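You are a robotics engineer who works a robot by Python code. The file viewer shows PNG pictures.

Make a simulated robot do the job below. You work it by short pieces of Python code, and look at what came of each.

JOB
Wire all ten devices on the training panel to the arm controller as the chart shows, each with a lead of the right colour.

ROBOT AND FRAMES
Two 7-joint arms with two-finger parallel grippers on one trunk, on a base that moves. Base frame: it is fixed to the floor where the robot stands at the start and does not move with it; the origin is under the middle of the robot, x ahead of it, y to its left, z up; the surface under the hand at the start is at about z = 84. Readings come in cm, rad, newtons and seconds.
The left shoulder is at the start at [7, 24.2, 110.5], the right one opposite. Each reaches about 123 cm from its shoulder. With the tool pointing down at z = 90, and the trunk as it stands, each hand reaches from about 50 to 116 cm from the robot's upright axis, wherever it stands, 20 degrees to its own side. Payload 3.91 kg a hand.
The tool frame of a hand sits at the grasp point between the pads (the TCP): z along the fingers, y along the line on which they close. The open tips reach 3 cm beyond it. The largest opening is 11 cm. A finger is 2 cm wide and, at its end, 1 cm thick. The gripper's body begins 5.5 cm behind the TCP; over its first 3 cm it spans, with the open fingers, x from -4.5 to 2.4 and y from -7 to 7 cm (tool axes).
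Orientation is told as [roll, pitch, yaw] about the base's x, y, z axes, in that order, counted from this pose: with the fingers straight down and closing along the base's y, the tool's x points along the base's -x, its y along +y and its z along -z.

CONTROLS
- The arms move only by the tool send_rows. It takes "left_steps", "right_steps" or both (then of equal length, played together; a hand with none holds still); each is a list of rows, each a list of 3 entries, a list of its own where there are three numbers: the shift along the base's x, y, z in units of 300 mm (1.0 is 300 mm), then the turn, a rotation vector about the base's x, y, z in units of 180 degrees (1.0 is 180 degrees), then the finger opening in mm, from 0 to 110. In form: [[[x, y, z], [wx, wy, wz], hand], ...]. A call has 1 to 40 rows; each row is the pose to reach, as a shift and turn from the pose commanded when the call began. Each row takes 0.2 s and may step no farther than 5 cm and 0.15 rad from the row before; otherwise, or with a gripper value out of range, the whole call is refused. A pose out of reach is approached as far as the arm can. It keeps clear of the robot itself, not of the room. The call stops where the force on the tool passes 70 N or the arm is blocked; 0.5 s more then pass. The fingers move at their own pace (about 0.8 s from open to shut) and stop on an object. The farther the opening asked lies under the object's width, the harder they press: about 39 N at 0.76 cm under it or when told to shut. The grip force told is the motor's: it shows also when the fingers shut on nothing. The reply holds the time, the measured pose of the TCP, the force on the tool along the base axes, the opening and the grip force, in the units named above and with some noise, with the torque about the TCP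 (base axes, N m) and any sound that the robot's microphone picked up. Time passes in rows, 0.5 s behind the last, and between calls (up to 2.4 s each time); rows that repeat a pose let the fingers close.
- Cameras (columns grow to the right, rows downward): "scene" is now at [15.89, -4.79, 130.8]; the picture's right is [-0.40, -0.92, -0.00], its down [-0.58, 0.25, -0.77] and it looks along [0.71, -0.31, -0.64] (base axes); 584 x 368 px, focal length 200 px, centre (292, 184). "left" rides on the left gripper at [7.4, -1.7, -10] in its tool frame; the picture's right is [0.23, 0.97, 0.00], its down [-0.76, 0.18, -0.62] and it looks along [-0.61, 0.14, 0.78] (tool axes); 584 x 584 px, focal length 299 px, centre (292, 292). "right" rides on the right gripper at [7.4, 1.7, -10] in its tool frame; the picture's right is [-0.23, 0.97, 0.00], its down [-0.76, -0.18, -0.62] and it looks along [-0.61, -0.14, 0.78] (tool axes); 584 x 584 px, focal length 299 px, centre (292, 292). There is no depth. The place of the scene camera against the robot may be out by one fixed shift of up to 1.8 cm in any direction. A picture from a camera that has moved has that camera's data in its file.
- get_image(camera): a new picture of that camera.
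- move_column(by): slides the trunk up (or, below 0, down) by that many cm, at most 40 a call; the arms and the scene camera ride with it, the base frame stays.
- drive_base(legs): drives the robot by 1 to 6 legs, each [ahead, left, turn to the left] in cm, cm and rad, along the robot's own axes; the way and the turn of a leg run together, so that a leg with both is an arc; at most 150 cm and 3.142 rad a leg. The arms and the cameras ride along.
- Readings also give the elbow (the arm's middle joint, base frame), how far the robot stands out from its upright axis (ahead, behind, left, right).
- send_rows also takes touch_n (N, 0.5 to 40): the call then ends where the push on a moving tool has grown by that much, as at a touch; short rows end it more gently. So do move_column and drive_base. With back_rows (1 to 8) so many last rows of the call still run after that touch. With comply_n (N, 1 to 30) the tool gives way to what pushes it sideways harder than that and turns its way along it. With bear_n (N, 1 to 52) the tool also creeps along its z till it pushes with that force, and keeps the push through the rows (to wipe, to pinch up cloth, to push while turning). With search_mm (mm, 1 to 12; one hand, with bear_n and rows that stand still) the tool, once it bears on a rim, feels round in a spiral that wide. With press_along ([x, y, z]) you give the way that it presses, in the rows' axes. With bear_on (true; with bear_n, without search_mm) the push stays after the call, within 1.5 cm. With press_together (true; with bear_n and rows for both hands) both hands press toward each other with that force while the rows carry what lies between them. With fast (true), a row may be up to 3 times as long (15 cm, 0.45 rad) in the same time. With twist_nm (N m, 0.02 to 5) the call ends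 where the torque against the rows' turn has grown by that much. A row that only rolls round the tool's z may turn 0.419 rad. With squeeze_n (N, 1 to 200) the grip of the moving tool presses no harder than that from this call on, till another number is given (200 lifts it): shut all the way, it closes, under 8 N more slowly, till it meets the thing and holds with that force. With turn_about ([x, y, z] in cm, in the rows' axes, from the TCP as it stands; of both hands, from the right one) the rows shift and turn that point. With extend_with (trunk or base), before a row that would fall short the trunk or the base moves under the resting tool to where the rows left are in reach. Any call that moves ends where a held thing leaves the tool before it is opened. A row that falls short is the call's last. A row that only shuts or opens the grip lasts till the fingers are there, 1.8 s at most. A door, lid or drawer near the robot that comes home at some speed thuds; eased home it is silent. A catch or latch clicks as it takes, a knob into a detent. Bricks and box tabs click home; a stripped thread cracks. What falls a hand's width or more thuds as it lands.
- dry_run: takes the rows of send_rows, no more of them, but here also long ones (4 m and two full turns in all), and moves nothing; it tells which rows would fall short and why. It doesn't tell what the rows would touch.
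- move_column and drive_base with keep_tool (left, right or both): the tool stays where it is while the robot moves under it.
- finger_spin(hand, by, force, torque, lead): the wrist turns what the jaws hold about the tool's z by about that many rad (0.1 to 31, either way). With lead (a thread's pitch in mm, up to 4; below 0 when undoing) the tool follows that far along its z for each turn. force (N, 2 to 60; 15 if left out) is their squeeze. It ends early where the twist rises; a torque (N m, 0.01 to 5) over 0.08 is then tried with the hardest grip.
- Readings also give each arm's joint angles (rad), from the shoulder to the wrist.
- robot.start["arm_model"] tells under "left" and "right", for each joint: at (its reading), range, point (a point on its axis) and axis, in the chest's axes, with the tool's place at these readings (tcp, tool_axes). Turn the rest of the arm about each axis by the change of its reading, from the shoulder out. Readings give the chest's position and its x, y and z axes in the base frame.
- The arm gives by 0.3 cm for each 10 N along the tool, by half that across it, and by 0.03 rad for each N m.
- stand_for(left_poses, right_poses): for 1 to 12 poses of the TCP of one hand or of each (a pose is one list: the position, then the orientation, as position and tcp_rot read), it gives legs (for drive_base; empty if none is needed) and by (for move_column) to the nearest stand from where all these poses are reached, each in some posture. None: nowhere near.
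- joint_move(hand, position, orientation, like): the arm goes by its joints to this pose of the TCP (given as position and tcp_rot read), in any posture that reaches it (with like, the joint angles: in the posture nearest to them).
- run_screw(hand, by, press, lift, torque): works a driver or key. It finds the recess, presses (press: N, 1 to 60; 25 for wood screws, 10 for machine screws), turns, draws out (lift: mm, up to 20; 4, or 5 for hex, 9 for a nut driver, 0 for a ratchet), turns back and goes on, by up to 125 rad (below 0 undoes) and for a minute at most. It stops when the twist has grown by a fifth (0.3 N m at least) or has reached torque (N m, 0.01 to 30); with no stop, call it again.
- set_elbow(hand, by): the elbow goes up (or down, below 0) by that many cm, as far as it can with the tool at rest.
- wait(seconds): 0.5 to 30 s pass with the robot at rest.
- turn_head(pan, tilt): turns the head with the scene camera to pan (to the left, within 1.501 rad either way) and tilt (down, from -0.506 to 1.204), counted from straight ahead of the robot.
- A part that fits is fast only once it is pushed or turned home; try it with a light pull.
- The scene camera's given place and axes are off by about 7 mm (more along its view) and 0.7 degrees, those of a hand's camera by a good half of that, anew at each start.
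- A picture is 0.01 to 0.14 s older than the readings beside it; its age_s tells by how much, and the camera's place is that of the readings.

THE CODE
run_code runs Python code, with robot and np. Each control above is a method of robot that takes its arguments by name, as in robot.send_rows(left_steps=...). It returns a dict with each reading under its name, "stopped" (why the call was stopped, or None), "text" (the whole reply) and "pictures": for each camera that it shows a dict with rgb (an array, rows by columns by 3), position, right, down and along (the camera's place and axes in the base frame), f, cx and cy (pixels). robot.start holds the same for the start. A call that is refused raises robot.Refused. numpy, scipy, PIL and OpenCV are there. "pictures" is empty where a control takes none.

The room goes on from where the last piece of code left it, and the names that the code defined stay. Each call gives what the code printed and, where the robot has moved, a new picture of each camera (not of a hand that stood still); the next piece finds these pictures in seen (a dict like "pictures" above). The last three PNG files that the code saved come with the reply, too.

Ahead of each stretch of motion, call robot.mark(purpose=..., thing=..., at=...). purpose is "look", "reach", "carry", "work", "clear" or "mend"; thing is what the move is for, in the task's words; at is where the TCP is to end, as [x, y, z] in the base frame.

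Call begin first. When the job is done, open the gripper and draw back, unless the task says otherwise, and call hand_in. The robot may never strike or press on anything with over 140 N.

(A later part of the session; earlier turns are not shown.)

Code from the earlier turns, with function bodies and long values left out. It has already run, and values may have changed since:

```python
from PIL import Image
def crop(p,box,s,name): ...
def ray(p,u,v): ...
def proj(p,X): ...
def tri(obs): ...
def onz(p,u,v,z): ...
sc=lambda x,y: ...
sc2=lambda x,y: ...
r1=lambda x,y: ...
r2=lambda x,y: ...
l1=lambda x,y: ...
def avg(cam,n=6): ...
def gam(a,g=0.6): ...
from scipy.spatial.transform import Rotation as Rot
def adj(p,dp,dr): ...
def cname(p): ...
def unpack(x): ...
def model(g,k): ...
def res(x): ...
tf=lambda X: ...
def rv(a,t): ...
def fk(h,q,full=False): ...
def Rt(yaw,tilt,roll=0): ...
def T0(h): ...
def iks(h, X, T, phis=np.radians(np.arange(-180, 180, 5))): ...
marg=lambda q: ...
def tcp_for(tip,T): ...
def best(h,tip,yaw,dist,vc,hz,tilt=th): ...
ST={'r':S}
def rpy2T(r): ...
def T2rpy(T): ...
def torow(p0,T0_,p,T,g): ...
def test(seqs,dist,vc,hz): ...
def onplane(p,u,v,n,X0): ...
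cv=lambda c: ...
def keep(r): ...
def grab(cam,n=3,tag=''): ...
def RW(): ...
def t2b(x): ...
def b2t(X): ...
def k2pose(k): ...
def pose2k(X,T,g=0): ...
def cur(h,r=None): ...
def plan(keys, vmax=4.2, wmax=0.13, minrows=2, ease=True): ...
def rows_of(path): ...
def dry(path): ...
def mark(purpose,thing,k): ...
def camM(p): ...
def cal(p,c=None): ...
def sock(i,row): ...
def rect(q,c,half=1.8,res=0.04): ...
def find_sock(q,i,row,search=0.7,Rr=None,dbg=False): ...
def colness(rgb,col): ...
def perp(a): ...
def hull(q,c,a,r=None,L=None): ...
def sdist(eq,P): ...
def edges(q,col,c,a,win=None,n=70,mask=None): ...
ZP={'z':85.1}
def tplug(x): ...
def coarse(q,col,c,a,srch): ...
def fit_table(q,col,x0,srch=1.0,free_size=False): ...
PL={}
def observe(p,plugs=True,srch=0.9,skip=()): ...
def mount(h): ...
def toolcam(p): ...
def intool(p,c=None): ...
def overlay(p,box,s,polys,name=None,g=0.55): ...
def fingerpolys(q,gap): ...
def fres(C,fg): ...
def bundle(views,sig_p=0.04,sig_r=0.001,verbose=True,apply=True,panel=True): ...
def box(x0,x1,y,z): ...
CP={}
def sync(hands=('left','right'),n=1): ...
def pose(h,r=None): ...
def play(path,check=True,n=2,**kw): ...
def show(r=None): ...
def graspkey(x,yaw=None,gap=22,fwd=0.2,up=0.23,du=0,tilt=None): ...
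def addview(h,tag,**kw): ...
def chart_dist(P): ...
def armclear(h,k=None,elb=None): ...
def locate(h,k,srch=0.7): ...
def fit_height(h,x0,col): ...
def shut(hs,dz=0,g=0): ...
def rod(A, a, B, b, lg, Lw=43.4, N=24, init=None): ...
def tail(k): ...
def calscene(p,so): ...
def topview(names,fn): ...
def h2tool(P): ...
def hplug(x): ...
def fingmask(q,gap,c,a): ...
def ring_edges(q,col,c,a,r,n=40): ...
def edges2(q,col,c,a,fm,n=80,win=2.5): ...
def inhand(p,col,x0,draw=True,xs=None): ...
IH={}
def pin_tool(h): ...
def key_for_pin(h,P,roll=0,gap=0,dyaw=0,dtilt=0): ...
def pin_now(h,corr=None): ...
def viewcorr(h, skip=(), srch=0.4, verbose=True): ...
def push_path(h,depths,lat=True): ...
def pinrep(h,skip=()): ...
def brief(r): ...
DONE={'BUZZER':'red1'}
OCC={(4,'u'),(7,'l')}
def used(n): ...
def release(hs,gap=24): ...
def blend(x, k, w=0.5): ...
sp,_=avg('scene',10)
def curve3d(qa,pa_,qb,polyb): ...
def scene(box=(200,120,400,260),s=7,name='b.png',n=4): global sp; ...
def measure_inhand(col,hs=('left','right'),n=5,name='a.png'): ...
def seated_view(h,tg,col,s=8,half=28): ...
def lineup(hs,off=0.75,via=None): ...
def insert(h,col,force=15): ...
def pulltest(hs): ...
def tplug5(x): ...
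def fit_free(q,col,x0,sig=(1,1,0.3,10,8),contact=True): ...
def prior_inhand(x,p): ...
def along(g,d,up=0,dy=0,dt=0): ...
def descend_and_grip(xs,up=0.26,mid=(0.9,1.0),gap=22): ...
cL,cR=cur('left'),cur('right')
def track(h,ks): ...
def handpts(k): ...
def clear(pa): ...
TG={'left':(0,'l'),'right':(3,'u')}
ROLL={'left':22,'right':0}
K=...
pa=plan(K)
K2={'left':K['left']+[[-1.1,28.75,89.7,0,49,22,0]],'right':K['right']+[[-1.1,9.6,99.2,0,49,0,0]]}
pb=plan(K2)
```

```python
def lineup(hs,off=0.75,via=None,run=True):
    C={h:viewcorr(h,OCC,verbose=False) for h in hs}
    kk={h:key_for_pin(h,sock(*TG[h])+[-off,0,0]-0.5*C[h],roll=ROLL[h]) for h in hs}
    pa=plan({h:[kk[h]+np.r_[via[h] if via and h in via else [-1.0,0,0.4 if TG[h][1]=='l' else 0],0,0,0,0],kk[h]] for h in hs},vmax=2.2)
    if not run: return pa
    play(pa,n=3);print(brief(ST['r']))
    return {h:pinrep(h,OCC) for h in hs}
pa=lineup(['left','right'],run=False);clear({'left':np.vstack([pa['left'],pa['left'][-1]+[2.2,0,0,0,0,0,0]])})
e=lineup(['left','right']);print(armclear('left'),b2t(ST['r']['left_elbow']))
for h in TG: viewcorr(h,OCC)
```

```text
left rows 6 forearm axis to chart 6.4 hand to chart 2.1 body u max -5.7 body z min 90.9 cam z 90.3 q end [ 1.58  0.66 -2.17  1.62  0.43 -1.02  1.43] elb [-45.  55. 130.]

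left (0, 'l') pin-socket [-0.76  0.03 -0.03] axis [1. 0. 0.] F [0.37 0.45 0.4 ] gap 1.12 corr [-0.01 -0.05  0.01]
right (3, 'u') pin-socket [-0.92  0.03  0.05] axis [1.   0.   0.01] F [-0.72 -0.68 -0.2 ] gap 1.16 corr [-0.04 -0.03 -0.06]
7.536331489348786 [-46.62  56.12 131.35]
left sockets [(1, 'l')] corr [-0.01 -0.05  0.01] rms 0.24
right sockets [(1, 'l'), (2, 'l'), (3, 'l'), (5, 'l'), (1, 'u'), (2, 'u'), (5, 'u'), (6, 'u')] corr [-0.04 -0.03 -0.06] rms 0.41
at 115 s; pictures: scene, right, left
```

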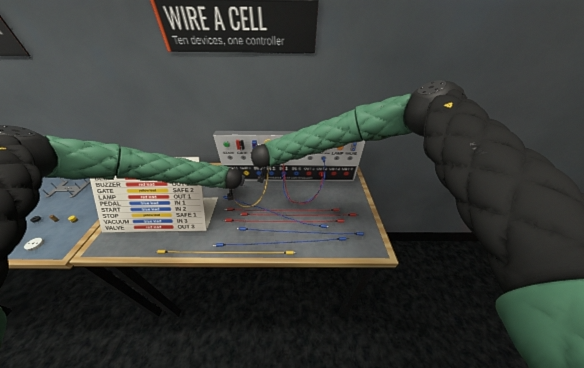

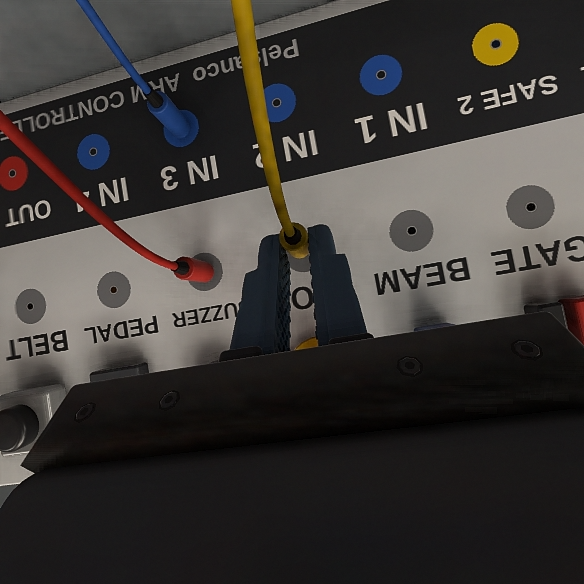

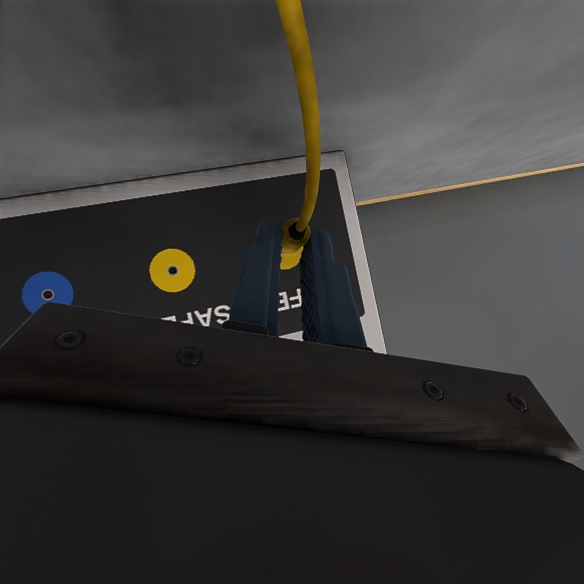

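```python
def insert_both(col,order=('left','right')):
    for h in order:
        if not insert(h,col): print('NO SNAP',h);return False
    ok=pulltest(list(order))
    for h in order: pinrep(h,OCC)
    return ok
print(insert_both('y'));print(armclear('left'));scene((180,120,380,240),7)
```

```text
left (0, 'l') pin-socket [-0.76  0.03 -0.03] axis [1. 0. 0.] F [0.37 0.45 0.4 ] gap 1.12 corr [-0.01 -0.05  0.01]
heard: snap | stopped in row 9 (left hand): the force on the tool changed by as much as was asked; the command
left (0, 'l') pin-socket [ 1.11 -0.05  0.05] axis [1.   0.01 0.  ] F [-1.03  1.12 -0.8 ] gap 1.12 corr [-0.   -0.06  0.08]
right (3, 'u') pin-socket [-0.91 -0.    0.04] axis [1.   0.   0.01] F [-0.2   0.57 -0.1 ] gap 1.16 corr [-0.05 -0.03 -0.05]
heard: snap | stopped in row 10 (right hand): the force on the tool changed by as much as was asked; the comma
right (3, 'u') pin-socket [1.33 0.03 0.02] axis [1.   0.   0.01] F [-1.26 -0.34  1.5 ] gap 1.16 corr [-0.02  0.01 -0.05]
pull: 
   left moved -0.00 F [ 1.73  0.5  -0.2 ]
   right moved -0.07 F [1.5  1.16 1.6 ]
left (0, 'l') pin-socket [ 1.04 -0.04  0.05] axis [ 1. -0.  0.] F [ 1.73  0.5  -0.2 ] gap 1.12 corr [-0.01 -0.04  0.01]
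right (3, 'u') pin-socket [1.33 0.03 0.03] axis [1.   0.   0.01] F [1.5  1.16 1.6 ] gap 1.16 corr [ 0.05 -0.03 -0.1 ]
True
6.840657548720858
at 121 s; pictures: scene, right, left, b.png
```

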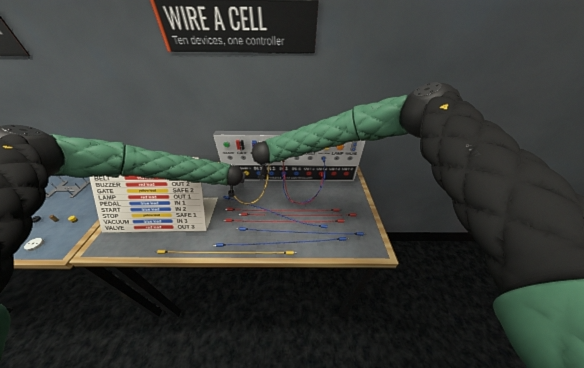

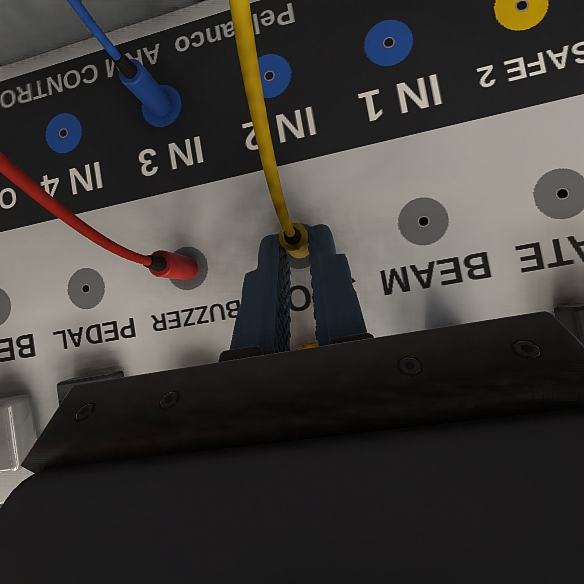

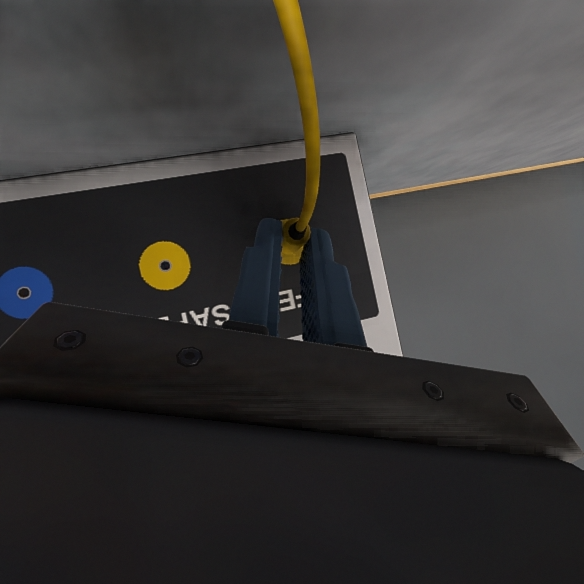

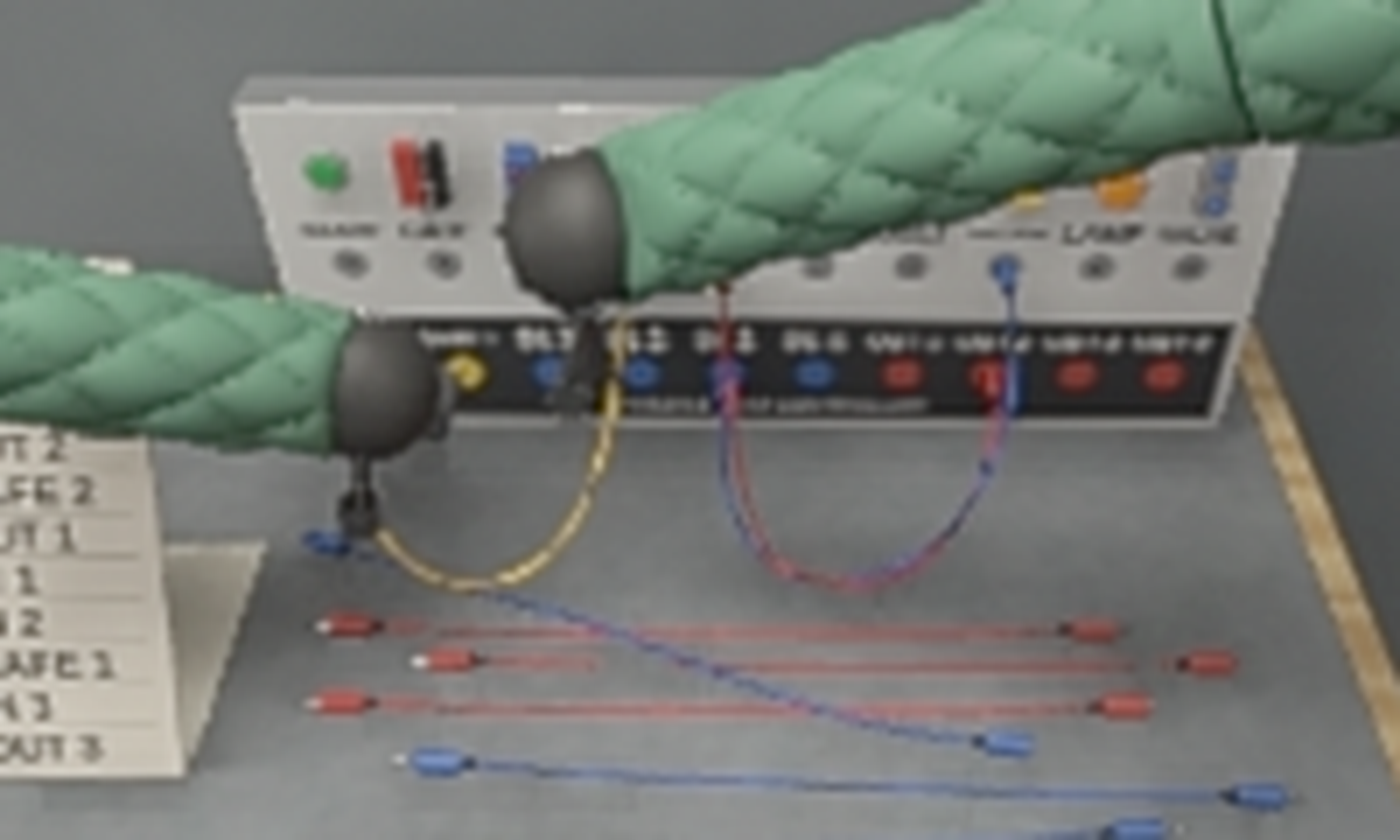

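```python
DONE['STOP']='y1';used('y1')
q=cal(sp);a_=b2t(onz(q,180+1008/7,120+743/7,84.7));b_=b2t(onz(q,180+325/7,120+543/7,84.7));print(a_,b_)
PL['blue1R']=np.r_[-29.35,-14.35,84.7,-99.];PL['blue1L'][3]=72
def retreat(h,gap=24,back=1.6,up=2.2):
    k=cur(h);k[6]=gap;r=np.radians(k[5]);return k+[-back,-up*np.sin(r),up*np.cos(r),0,0,0,0]
gL=graspkey(PL['blue1L']);gR=graspkey(PL['blue1R'])
K={'left':[retreat('left'),[-7,27,97,25,47,12,24],[-11,29.5,95,58,46,3,22],along(gL,0.3,4.5,0,-3)],
   'right':[retreat('right'),[-12,2,105,-22,48,0,24],[-25,-12,100,-75,47,0,22],along(gR,0,4.5,0,-3)]}
pa=plan(K);clear(pa);print(dry(pa))
```

```text
[-29.   -14.38  84.7 ] [-12.6   30.43  84.7 ]
left rows 17 forearm axis to chart 8.0 hand to chart 2.1 body u max -7.4 body z min 92.6 cam z 92.1 q end [ 1.42  0.63 -1.89  1.61  0.82 -1.75  2.36] elb [-44.  53. 124.]
right rows 17 forearm axis to chart 25.4 hand to chart 19.3 body u max -7.1 body z min 93.5 cam z 92.1 q end [ 1.44  0.42 -1.94  1.74 -1.8   1.99 -0.03] elb [-39. -43. 125.]
every row is in reach
at 121 s; pictures: scene
```

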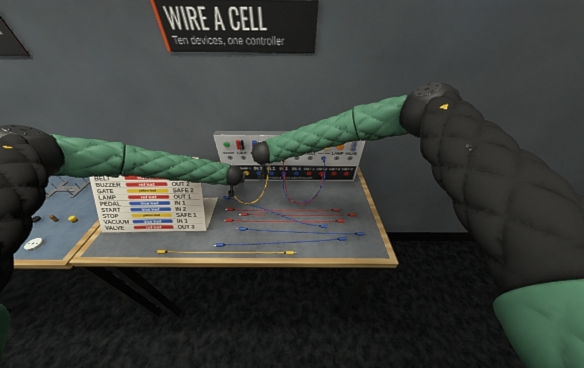

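```python
def go_next(K,old,new,g,vmax=4.0):
    mark('clear',old,K['right'][0] if 'right' in K else K['left'][0])
    release(list(K))
    pa=plan(K,vmax=vmax)
    mark('reach',new,g)
    play(pa,n=3);print(brief(ST['r']));show();print('arm clear',armclear('left'))
go_next(K,'yellow lead','blue lead',gL);scene((180,120,380,250),7)
def show_fit(hs,xs,cols,name='a.png'):
    ims=[]
    for h,x in zip(hs,xs):
        q=cal(CP[h]);m=np.clip(proj(q,t2b(x[:3])).astype(int),60,520)
        c,a=tplug5(x) if len(x)>4 else tplug(x)
        ims.append(overlay(CP[h],(m[0]-60,m[1]-60,m[0]+60,m[1]+60),5,[(hull(q,c,a)[0],(255,255,0),True)]))
    Image.fromarray(np.hstack(ims)).save(name)
xL=locate('left','blue1L',1.3);xR=locate('right','blue1R',1.0);show_fit(['left','right'],[xL,xR],'b')
```

```text
t 125.7 stopped None
left [-12.29  31.3   89.4   72.03  47.04   0.17] gap 2.26 grip 0.0 F [-0.06 -0.44 -0.1 ] q [ 1.42  0.63 -1.89  1.61  0.81 -1.75  2.36] elb [-45.  53. 126.]
right [-29.32 -14.46  89.51 -98.85  47.18   0.28] gap 2.28 grip 0.1 F [-0.28 -0.42 -0.4 ] q [ 1.58  0.34 -2.14  1.74 -1.67  1.83  0.01] elb [-38. -40. 132.]
arm clear 10.68343435060983
blue1L seen [-12.72  30.55  84.7   69.28] shift [-0.22 -0.02  0.   -2.72] 54 0.53
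blue1R seen [-29.2  -14.62  84.7  -97.25] shift [ 0.15 -0.27  0.    1.75] 58 0.84
at 126 s; pictures: scene, right, left, b.png, a.png
```

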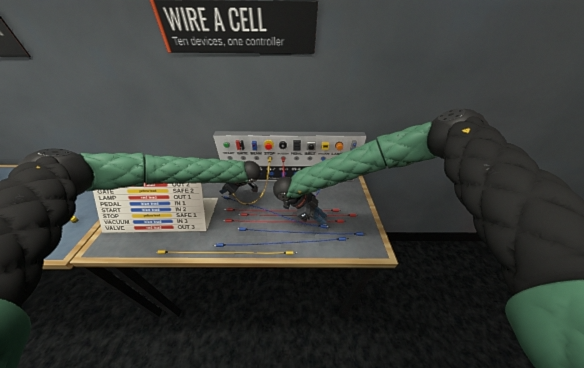

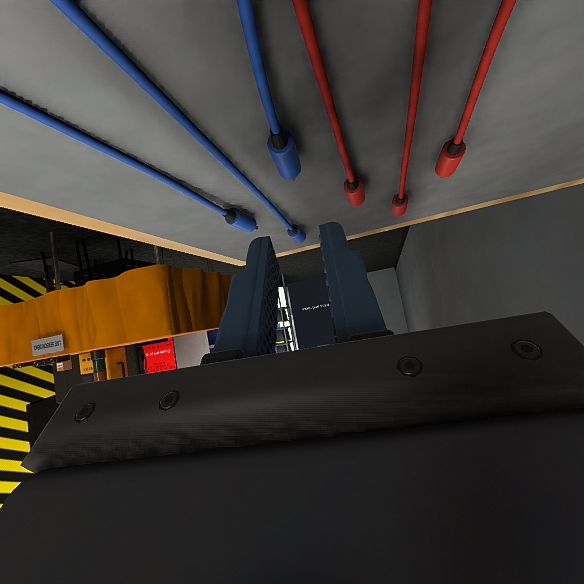

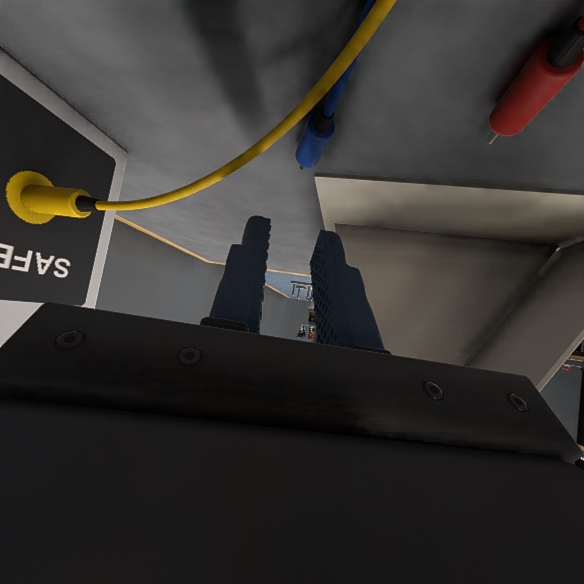

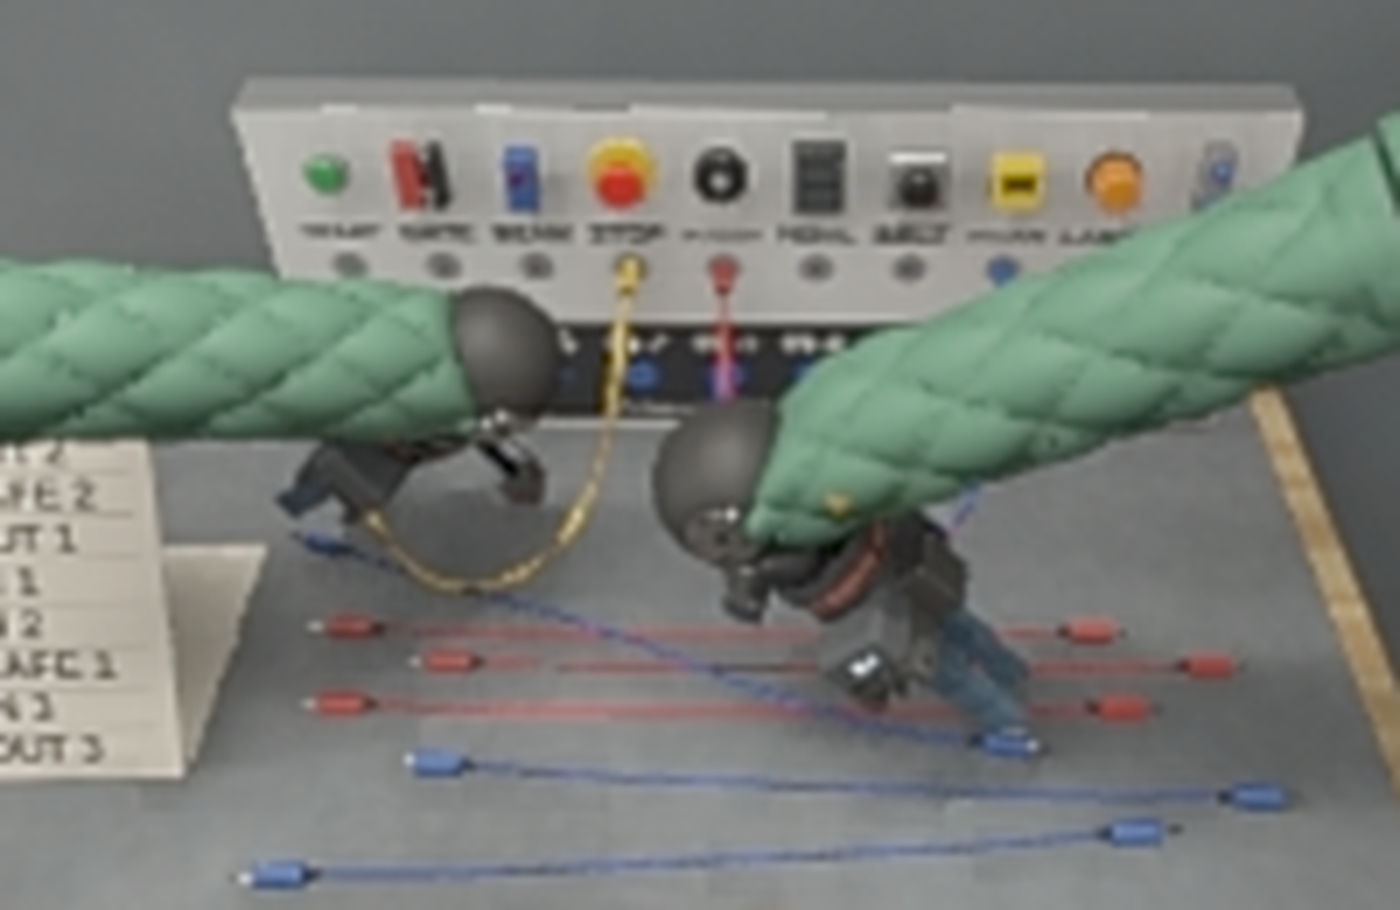

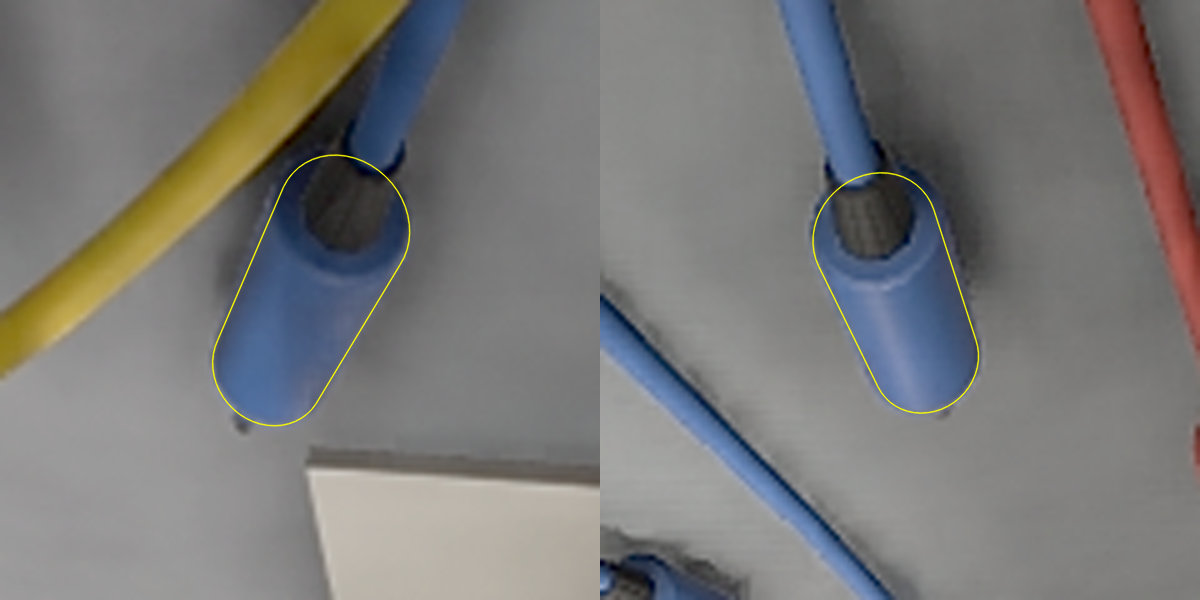

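```python
def locate2(h,k,srch=0.8,w=0.5):
    q=cal(CP[h]);d=fit_table(q,k[0],PL[k],srch)
    x,E,rms=fit_free(q,k[0],np.r_[d['x'],0],sig=(1,1,0.3,6,1.0))
    print(k,'seen',x,'shift',x[:4]-PL[k],len(E),round(rms,2))
    x=x[:4].copy();x[2]=ZP['z'];return blend(x,k,w)
xL=locate2('left','blue1L',1.3,0.0);xR=locate2('right','blue1R',1.0,0.3)
ok=descend_and_grip({'left':xL,'right':xR},mid=(0.5,1.4));print(ok);show();scene((180,120,380,250),7)
```

```text
blue1L seen [-12.75  30.38  84.74  70.37   1.18] shift [-0.26 -0.19  0.04 -1.63] 88 0.74
blue1R seen [-29.15 -14.43  84.74 -98.36   1.87] shift [ 0.2  -0.08  0.04  0.64] 100 0.69

left tip-target [ 0.13 -0.34  0.2   0.12]
right tip-target [ 0.12 -0.11 -0.03  0.14]
{'left': (1.11, array([-0.46,  1.  , -0.4 ])), 'right': (1.16, array([-0.18, -0.38, -0.2 ]))}
True
t 128.8 stopped None
left [-12.55  30.23  85.17  70.49  49.77  -0.05] gap 1.11 grip 39.3 F [-0.46  1.   -0.4 ] q [ 1.37  0.59 -1.93  1.57  0.75 -1.73  2.39] elb [-45.  51. 123.]
right [-29.18 -14.71  84.86 -98.3   49.85  -0.31] gap 1.16 grip 39.0 F [-0.18 -0.38 -0.2 ] q [ 1.52  0.3  -2.18  1.66 -1.7   1.83 -0.01] elb [-38. -38. 129.]
EXTRA {'left_mean force': [0.05, 0.1, -0.14], 'right_mean force': [0.19, -0.27, -0.2]}
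at 129 s; pictures: scene, right, left, b.png
```

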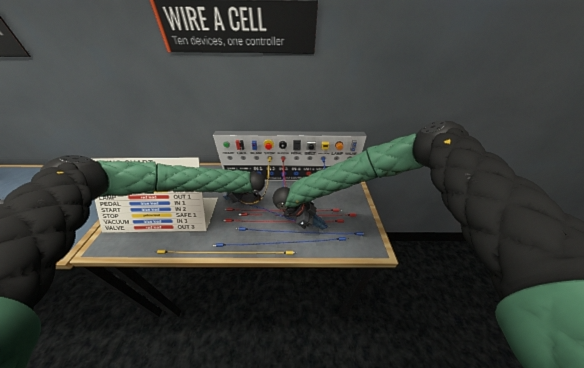

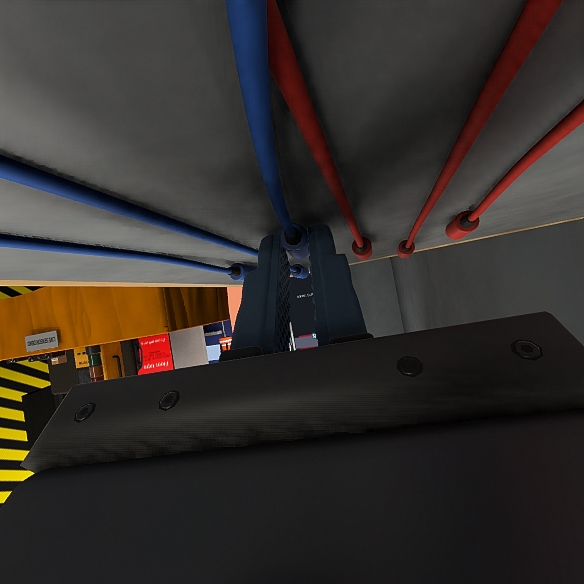

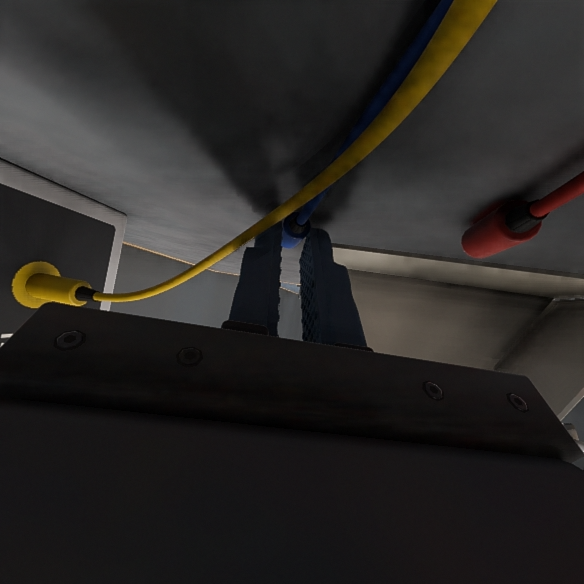

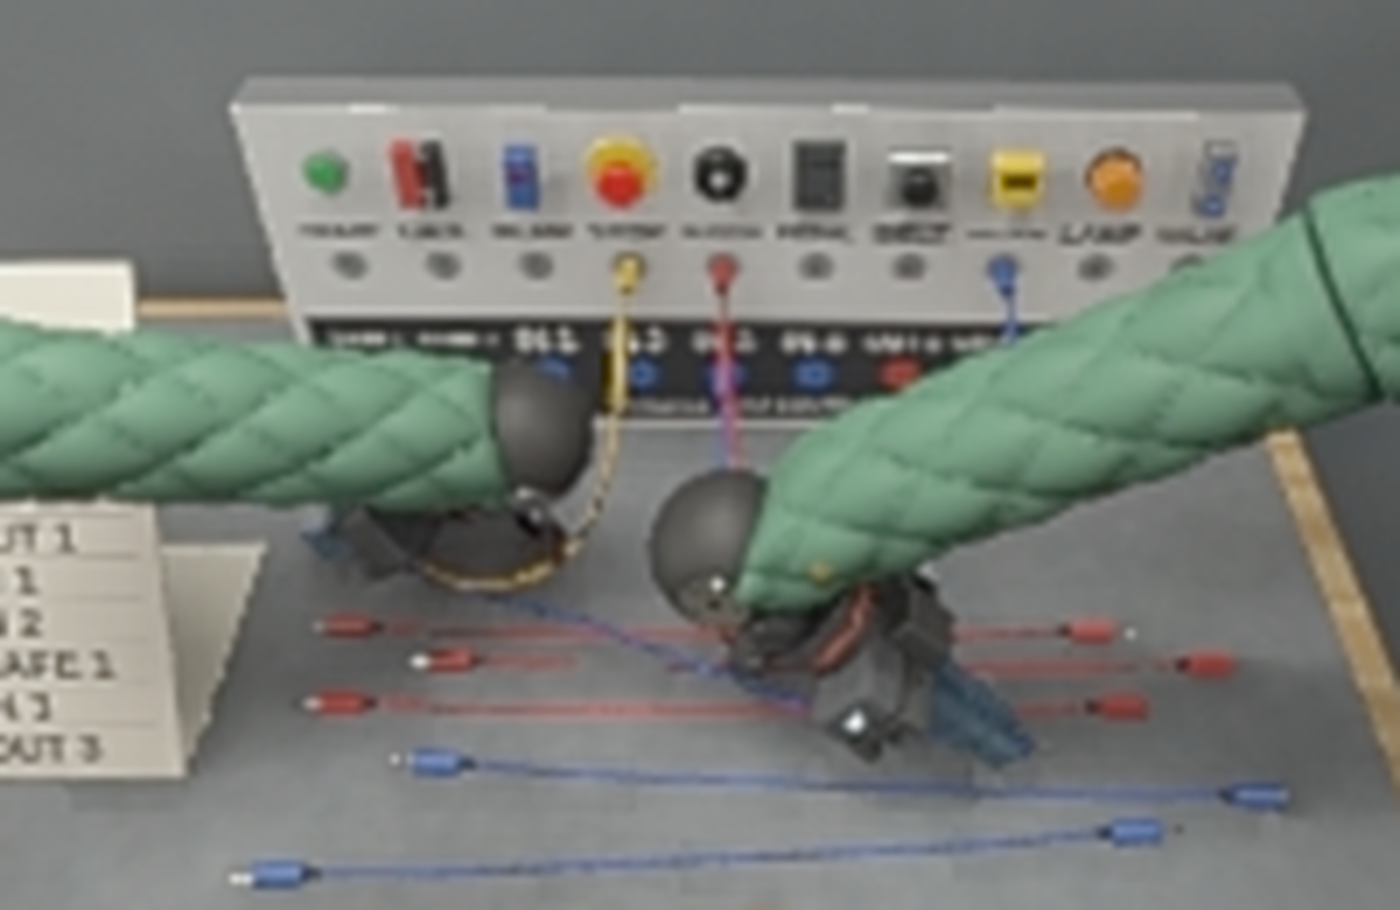

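```python
cL,cR=cur('left'),cur('right')
pa=plan({'left':[cL+[-0.5,-0.2,1.3,0,-8,0,0],[-16.5,29.8,87.2,68,37,0,0],[-20.5,29,89,66,38,0,0]],
         'right':[cR+[0,-0.2,1.5,0,0,0,0],[-29.5,-16,88,-94,49,0,0],[-29.8,-17,90,-88,49,0,0]]},vmax=2)
clear(pa)
mark('carry','blue lead, START to IN 2',[-3,cv(3),89.7,0,50,0])
play(pa,n=2,touch_n=3.5);print(brief(ST['r']));show();scene((180,120,380,250),7)
measure_inhand('b')
```

```text
left rows 7 forearm axis to chart 10.0 hand to chart 2.9 body u max -8.8 body z min 90.0 cam z 88.7 q end [ 1.4   0.74 -1.86  1.85  0.85 -1.7   2.37] elb [-48.  58. 124.]
right rows 7 forearm axis to chart 32.7 hand to chart 33.5 body u max -21.8 body z min 89.1 cam z 87.4 q end [ 1.62  0.36 -2.2   1.83 -1.79  1.81 -0.1 ] elb [-37. -41. 133.]

t 133.0 stopped None
left [-20.53  29.3   89.02  65.98  37.94   0.2 ] gap 1.11 grip 39.0 F [-0.29  0.53  0.3 ] q [ 1.4   0.74 -1.87  1.85  0.85 -1.69  2.38] elb [-49.  58. 125.]
right [-29.86 -17.13  90.17 -88.06  48.92   0.04] gap 1.16 grip 38.7 F [ 0.17 -0.47 -0.7 ] q [ 1.63  0.36 -2.21  1.83 -1.78  1.81 -0.09] elb [-39. -41. 134.]
left inhand [ 0.08 -0.02 -0.53 -0.22  1.42] prior [ 0.08  0.   -0.47  0.    0.23] bias 0.05 rs 0.37 n 39 29 rms 0.62 pin tip [ 2.68 -0.03 -0.46]
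right inhand [-0.32 -0.04 -0.21 -1.6   2.38] prior [-0.3   0.   -0.16  0.    0.15] bias 0.27 rs 0.38 n 33 29 rms 0.38 pin tip [ 2.28 -0.11 -0.1 ]
at 133 s; pictures: scene, right, left, b.png, a.png
```

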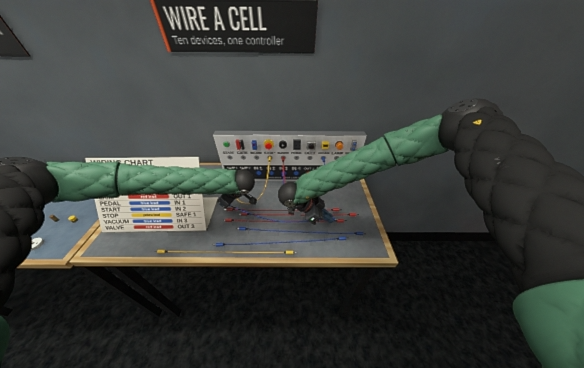

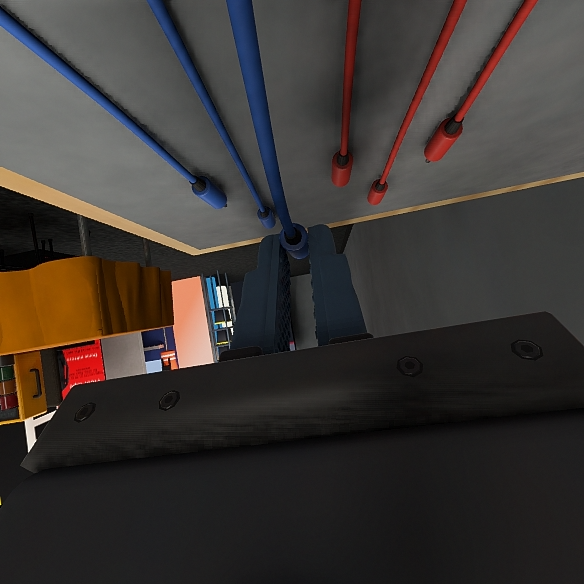

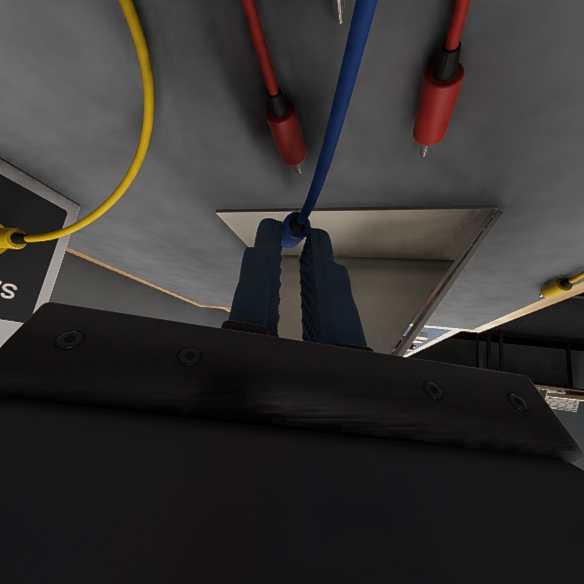

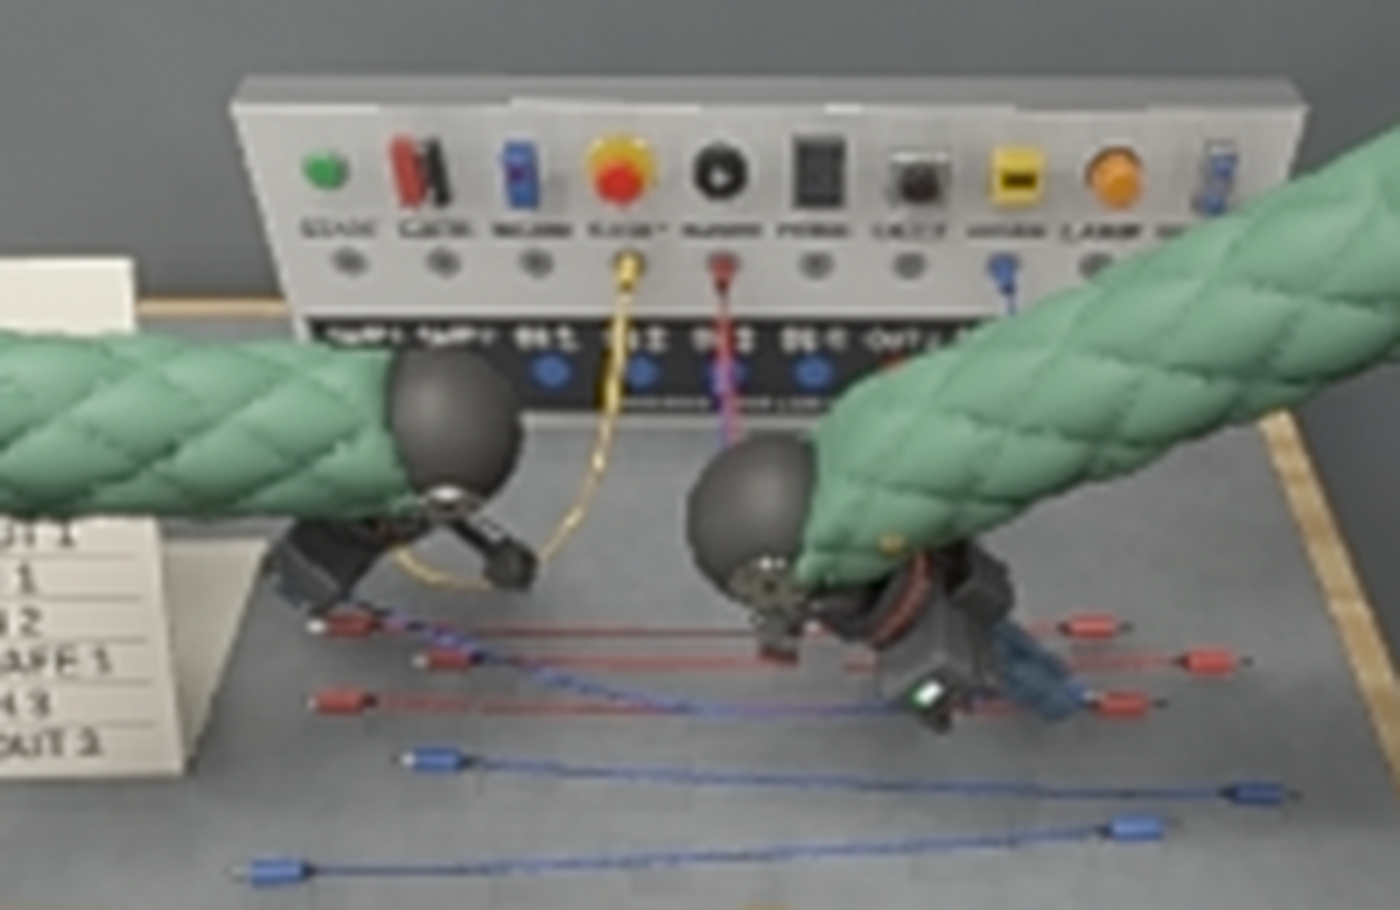

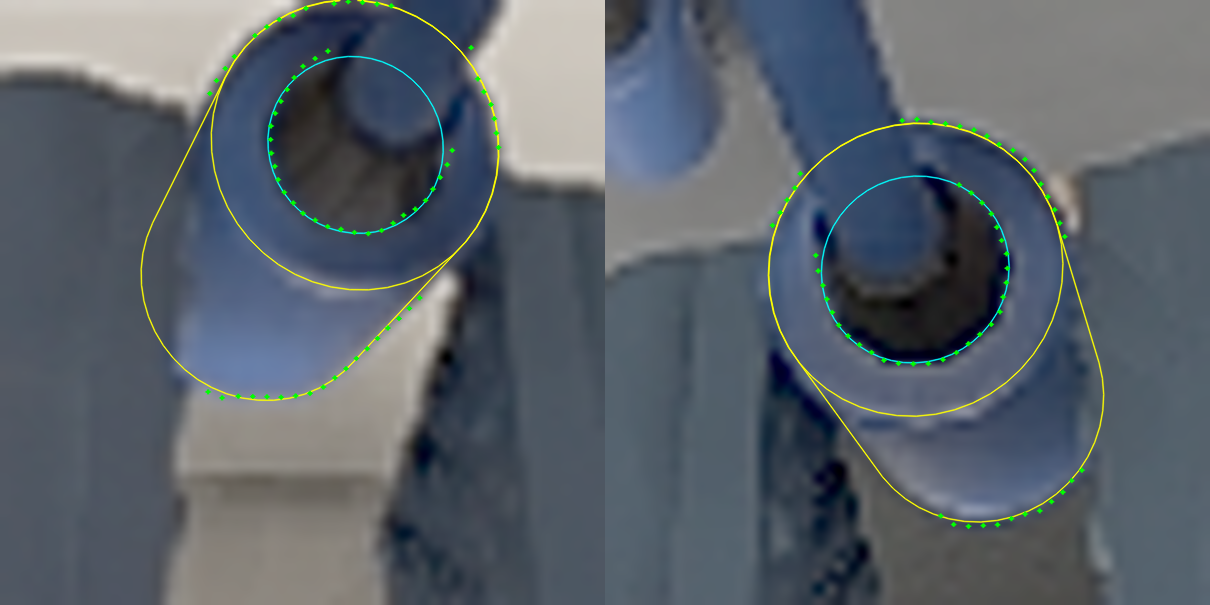

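```python
TG={'left':(0,'u'),'right':(3,'l')};ROLL={'left':18,'right':0}
K={'left':[[-19,27,99,48,44,3,0],[-13,27,103,20,48,12,0],[-7,28.5,99.7,0,49,18,0]],
   'right':[[-29,-11,99,-60,49,0,0],[-25,1,100,-22,49,0,0],[-19,7,95,0,49,0,0]]}
pa=plan(K);clear(pa)
play(pa,n=1);print(brief(ST['r']));show();print(armclear('left'));scene((180,120,380,250),7)
measure_inhand('b')
```

```text
left rows 14 forearm axis to chart 12.2 hand to chart 1.9 body u max -11.8 body z min 95.9 cam z 95.6 q end [ 1.67  0.81 -2.07  1.86  0.5  -1.11  1.36] elb [-50.  61. 134.]
right rows 14 forearm axis to chart 31.7 hand to chart 21.8 body u max -23.8 body z min 95.7 cam z 94.1 q end [ 1.8   0.17 -2.3   1.91 -2.52  1.18 -0.94] elb [-36. -31. 142.]

t 136.3 stopped None
left [-7.06 28.48 99.58 -0.24 49.17 18.01] gap 1.11 grip 38.7 F [ 0.01 -0.32  0.3 ] q [ 1.67  0.81 -2.08  1.86  0.48 -1.11  1.38] elb [-51.  61. 136.]
right [-19.06   7.18  94.85  -0.28  48.98   0.12] gap 1.16 grip 38.8 F [ 0.13 -0.06 -0.8 ] q [ 1.8   0.16 -2.31  1.91 -2.53  1.18 -0.93] elb [-37. -31. 143.]
12.30015101101215
left inhand [ 0.08 -0.02 -0.53 -0.14  1.45] prior [ 0.08  0.   -0.47  0.    0.23] bias 0.07 rs 0.37 n 44 29 rms 0.51 pin tip [ 2.68 -0.02 -0.47]
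right inhand [-0.32 -0.01 -0.23 -0.41  1.78] prior [-0.3   0.   -0.16  0.    0.15] bias 0.50 rs 0.38 n 36 29 rms 0.75 pin tip [ 2.28 -0.03 -0.15]
at 136 s; pictures: scene, right, left, b.png, a.png
```

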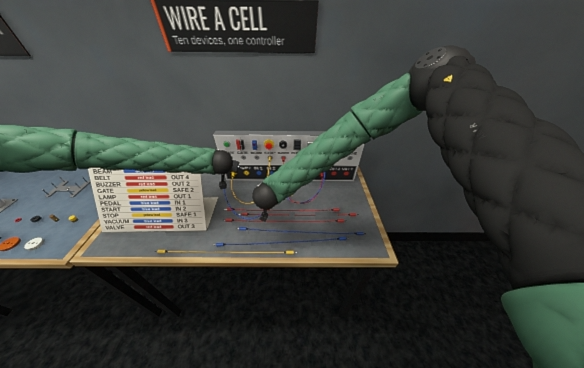

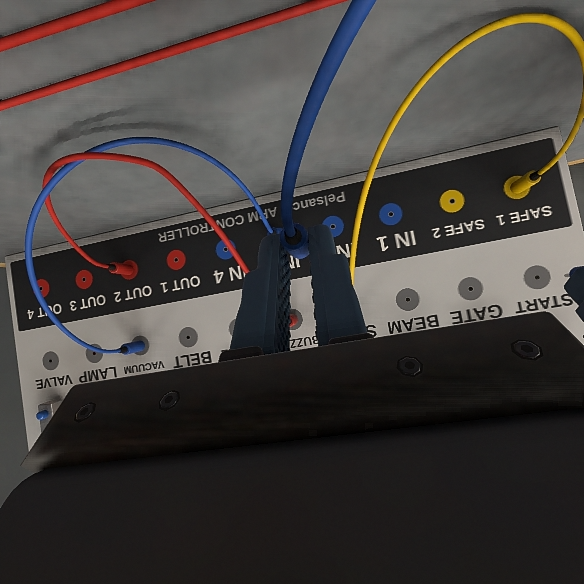

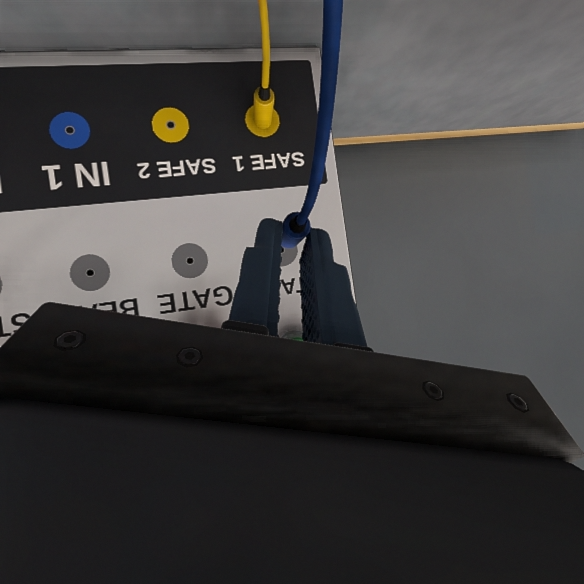

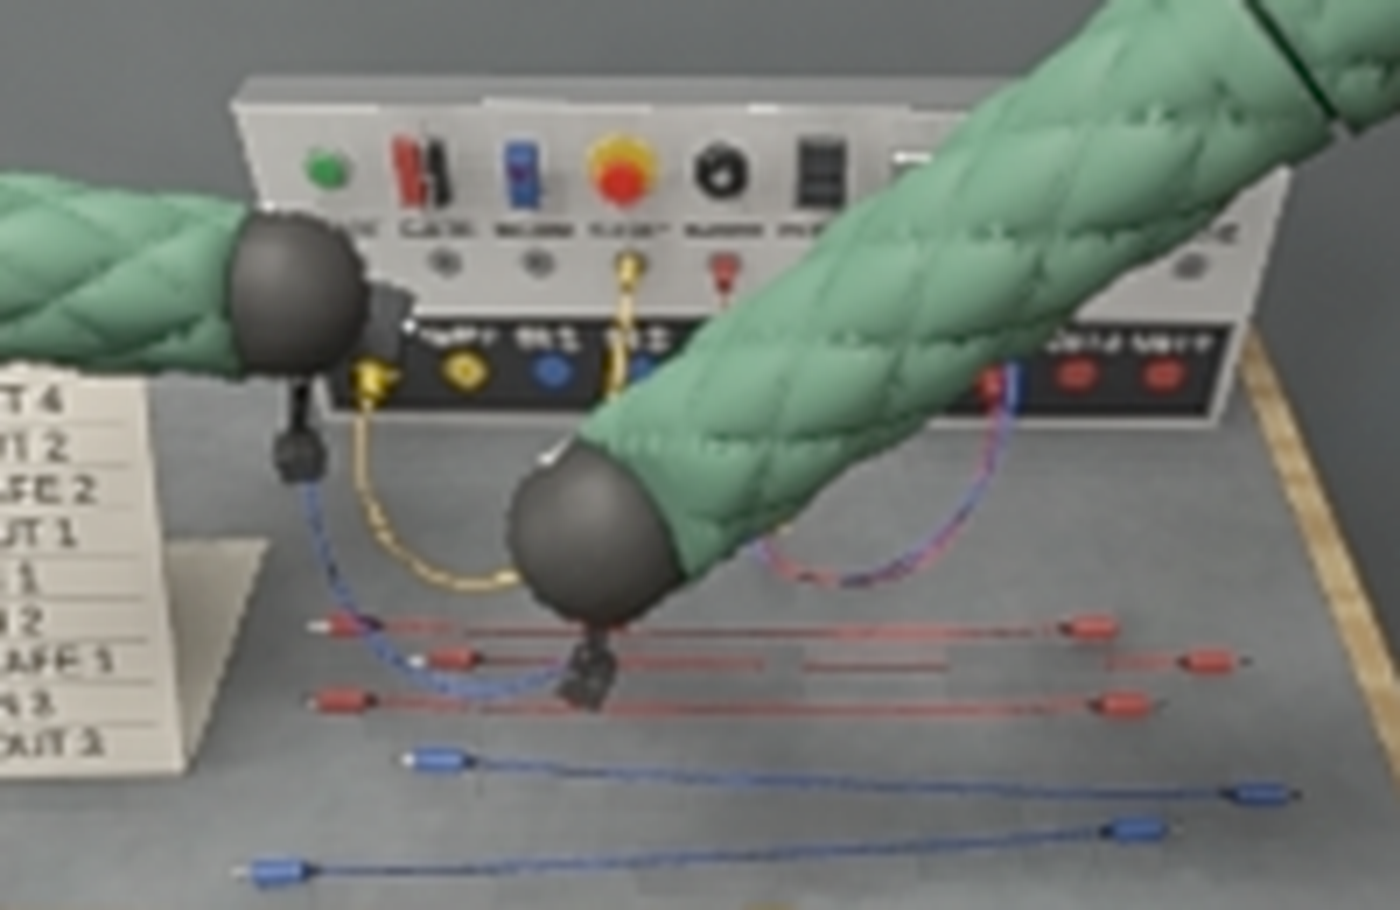

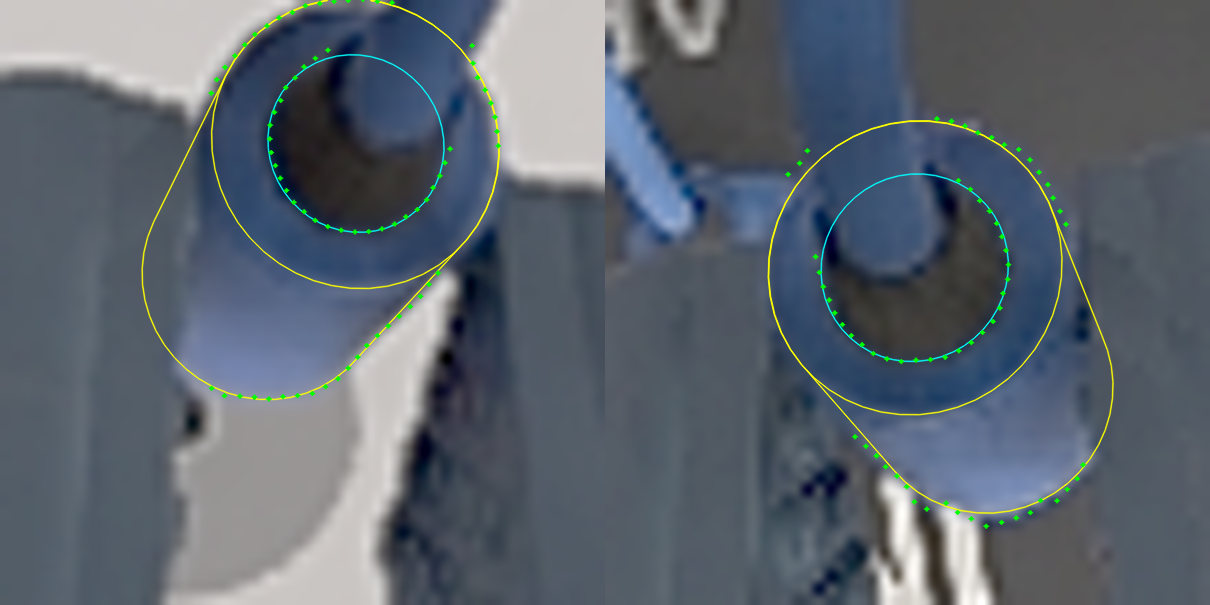

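```python
IH['right']=np.array([-0.32,-0.02,-0.22,-0.7,2.0])
kL=key_for_pin('left',sock(*TG['left'])+[-0.75,0,0],roll=18);kR=key_for_pin('right',sock(*TG['right'])+[-0.75,0,0])
pa=plan({'left':[kL+[-2.6,0,0.1,0,0,0,0],kL+[-1.2,0,0,0,0,0,0],kL],'right':[[-13,7.3,91.3,0,49,0,0],[-6.5,8.3,90,0,49,0,0],kR]},vmax=2)
clear(pa)
play(pa,n=3,touch_n=4);print(brief(ST['r']));show();scene((220,120,340,220),11)
for h in TG: viewcorr(h,OCC);pinrep(h,OCC)
```

```text
left rows 11 forearm axis to chart 10.0 hand to chart 1.9 body u max -8.1 body z min 101.3 cam z 100.5 q end [ 1.67  0.77 -2.07  1.77  0.54 -1.06  1.34] elb [-48.  60. 134.]
right rows 11 forearm axis to chart 25.0 hand to chart 19.2 body u max -7.6 body z min 93.5 cam z 91.9 q end [ 1.69  0.07 -2.33  1.46 -2.45  0.89 -1.13] elb [-35. -25. 137.]

t 144.1 stopped None
left [-3.19 28.49 99.48  0.36 49.13 17.87] gap 1.11 grip 39.3 F [0.92 0.11 0.2 ] q [ 1.67  0.77 -2.08  1.77  0.52 -1.06  1.36] elb [-49.  59. 135.]
right [-2.83  9.55 89.85  0.67 48.89  0.03] gap 1.16 grip 39.2 F [-0.02  0.95  0.5 ] q [ 1.66  0.1  -2.27  1.47 -2.49  0.94 -1.17] elb [-36. -27. 136.]
left sockets [(1, 'l'), (1, 'u'), (2, 'u')] corr [ 0.02 -0.02  0.02] rms 0.13
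left (0, 'u') pin-socket [-0.6  -0.12  0.05] axis [1.   0.   0.01] F [0.92 0.11 0.2 ] gap 1.11 corr [ 0.02 -0.02  0.02]
right sockets [(1, 'l'), (5, 'l'), (6, 'l')] corr [ 0.06  0.05 -0.1 ] rms 0.68
right (3, 'l') pin-socket [-0.59 -0.01  0.09] axis [ 1.   -0.    0.02] F [-0.02  0.95  0.5 ] gap 1.16 corr [ 0.06  0.05 -0.1 ]
at 144 s; pictures: scene, right, left, b.png
```

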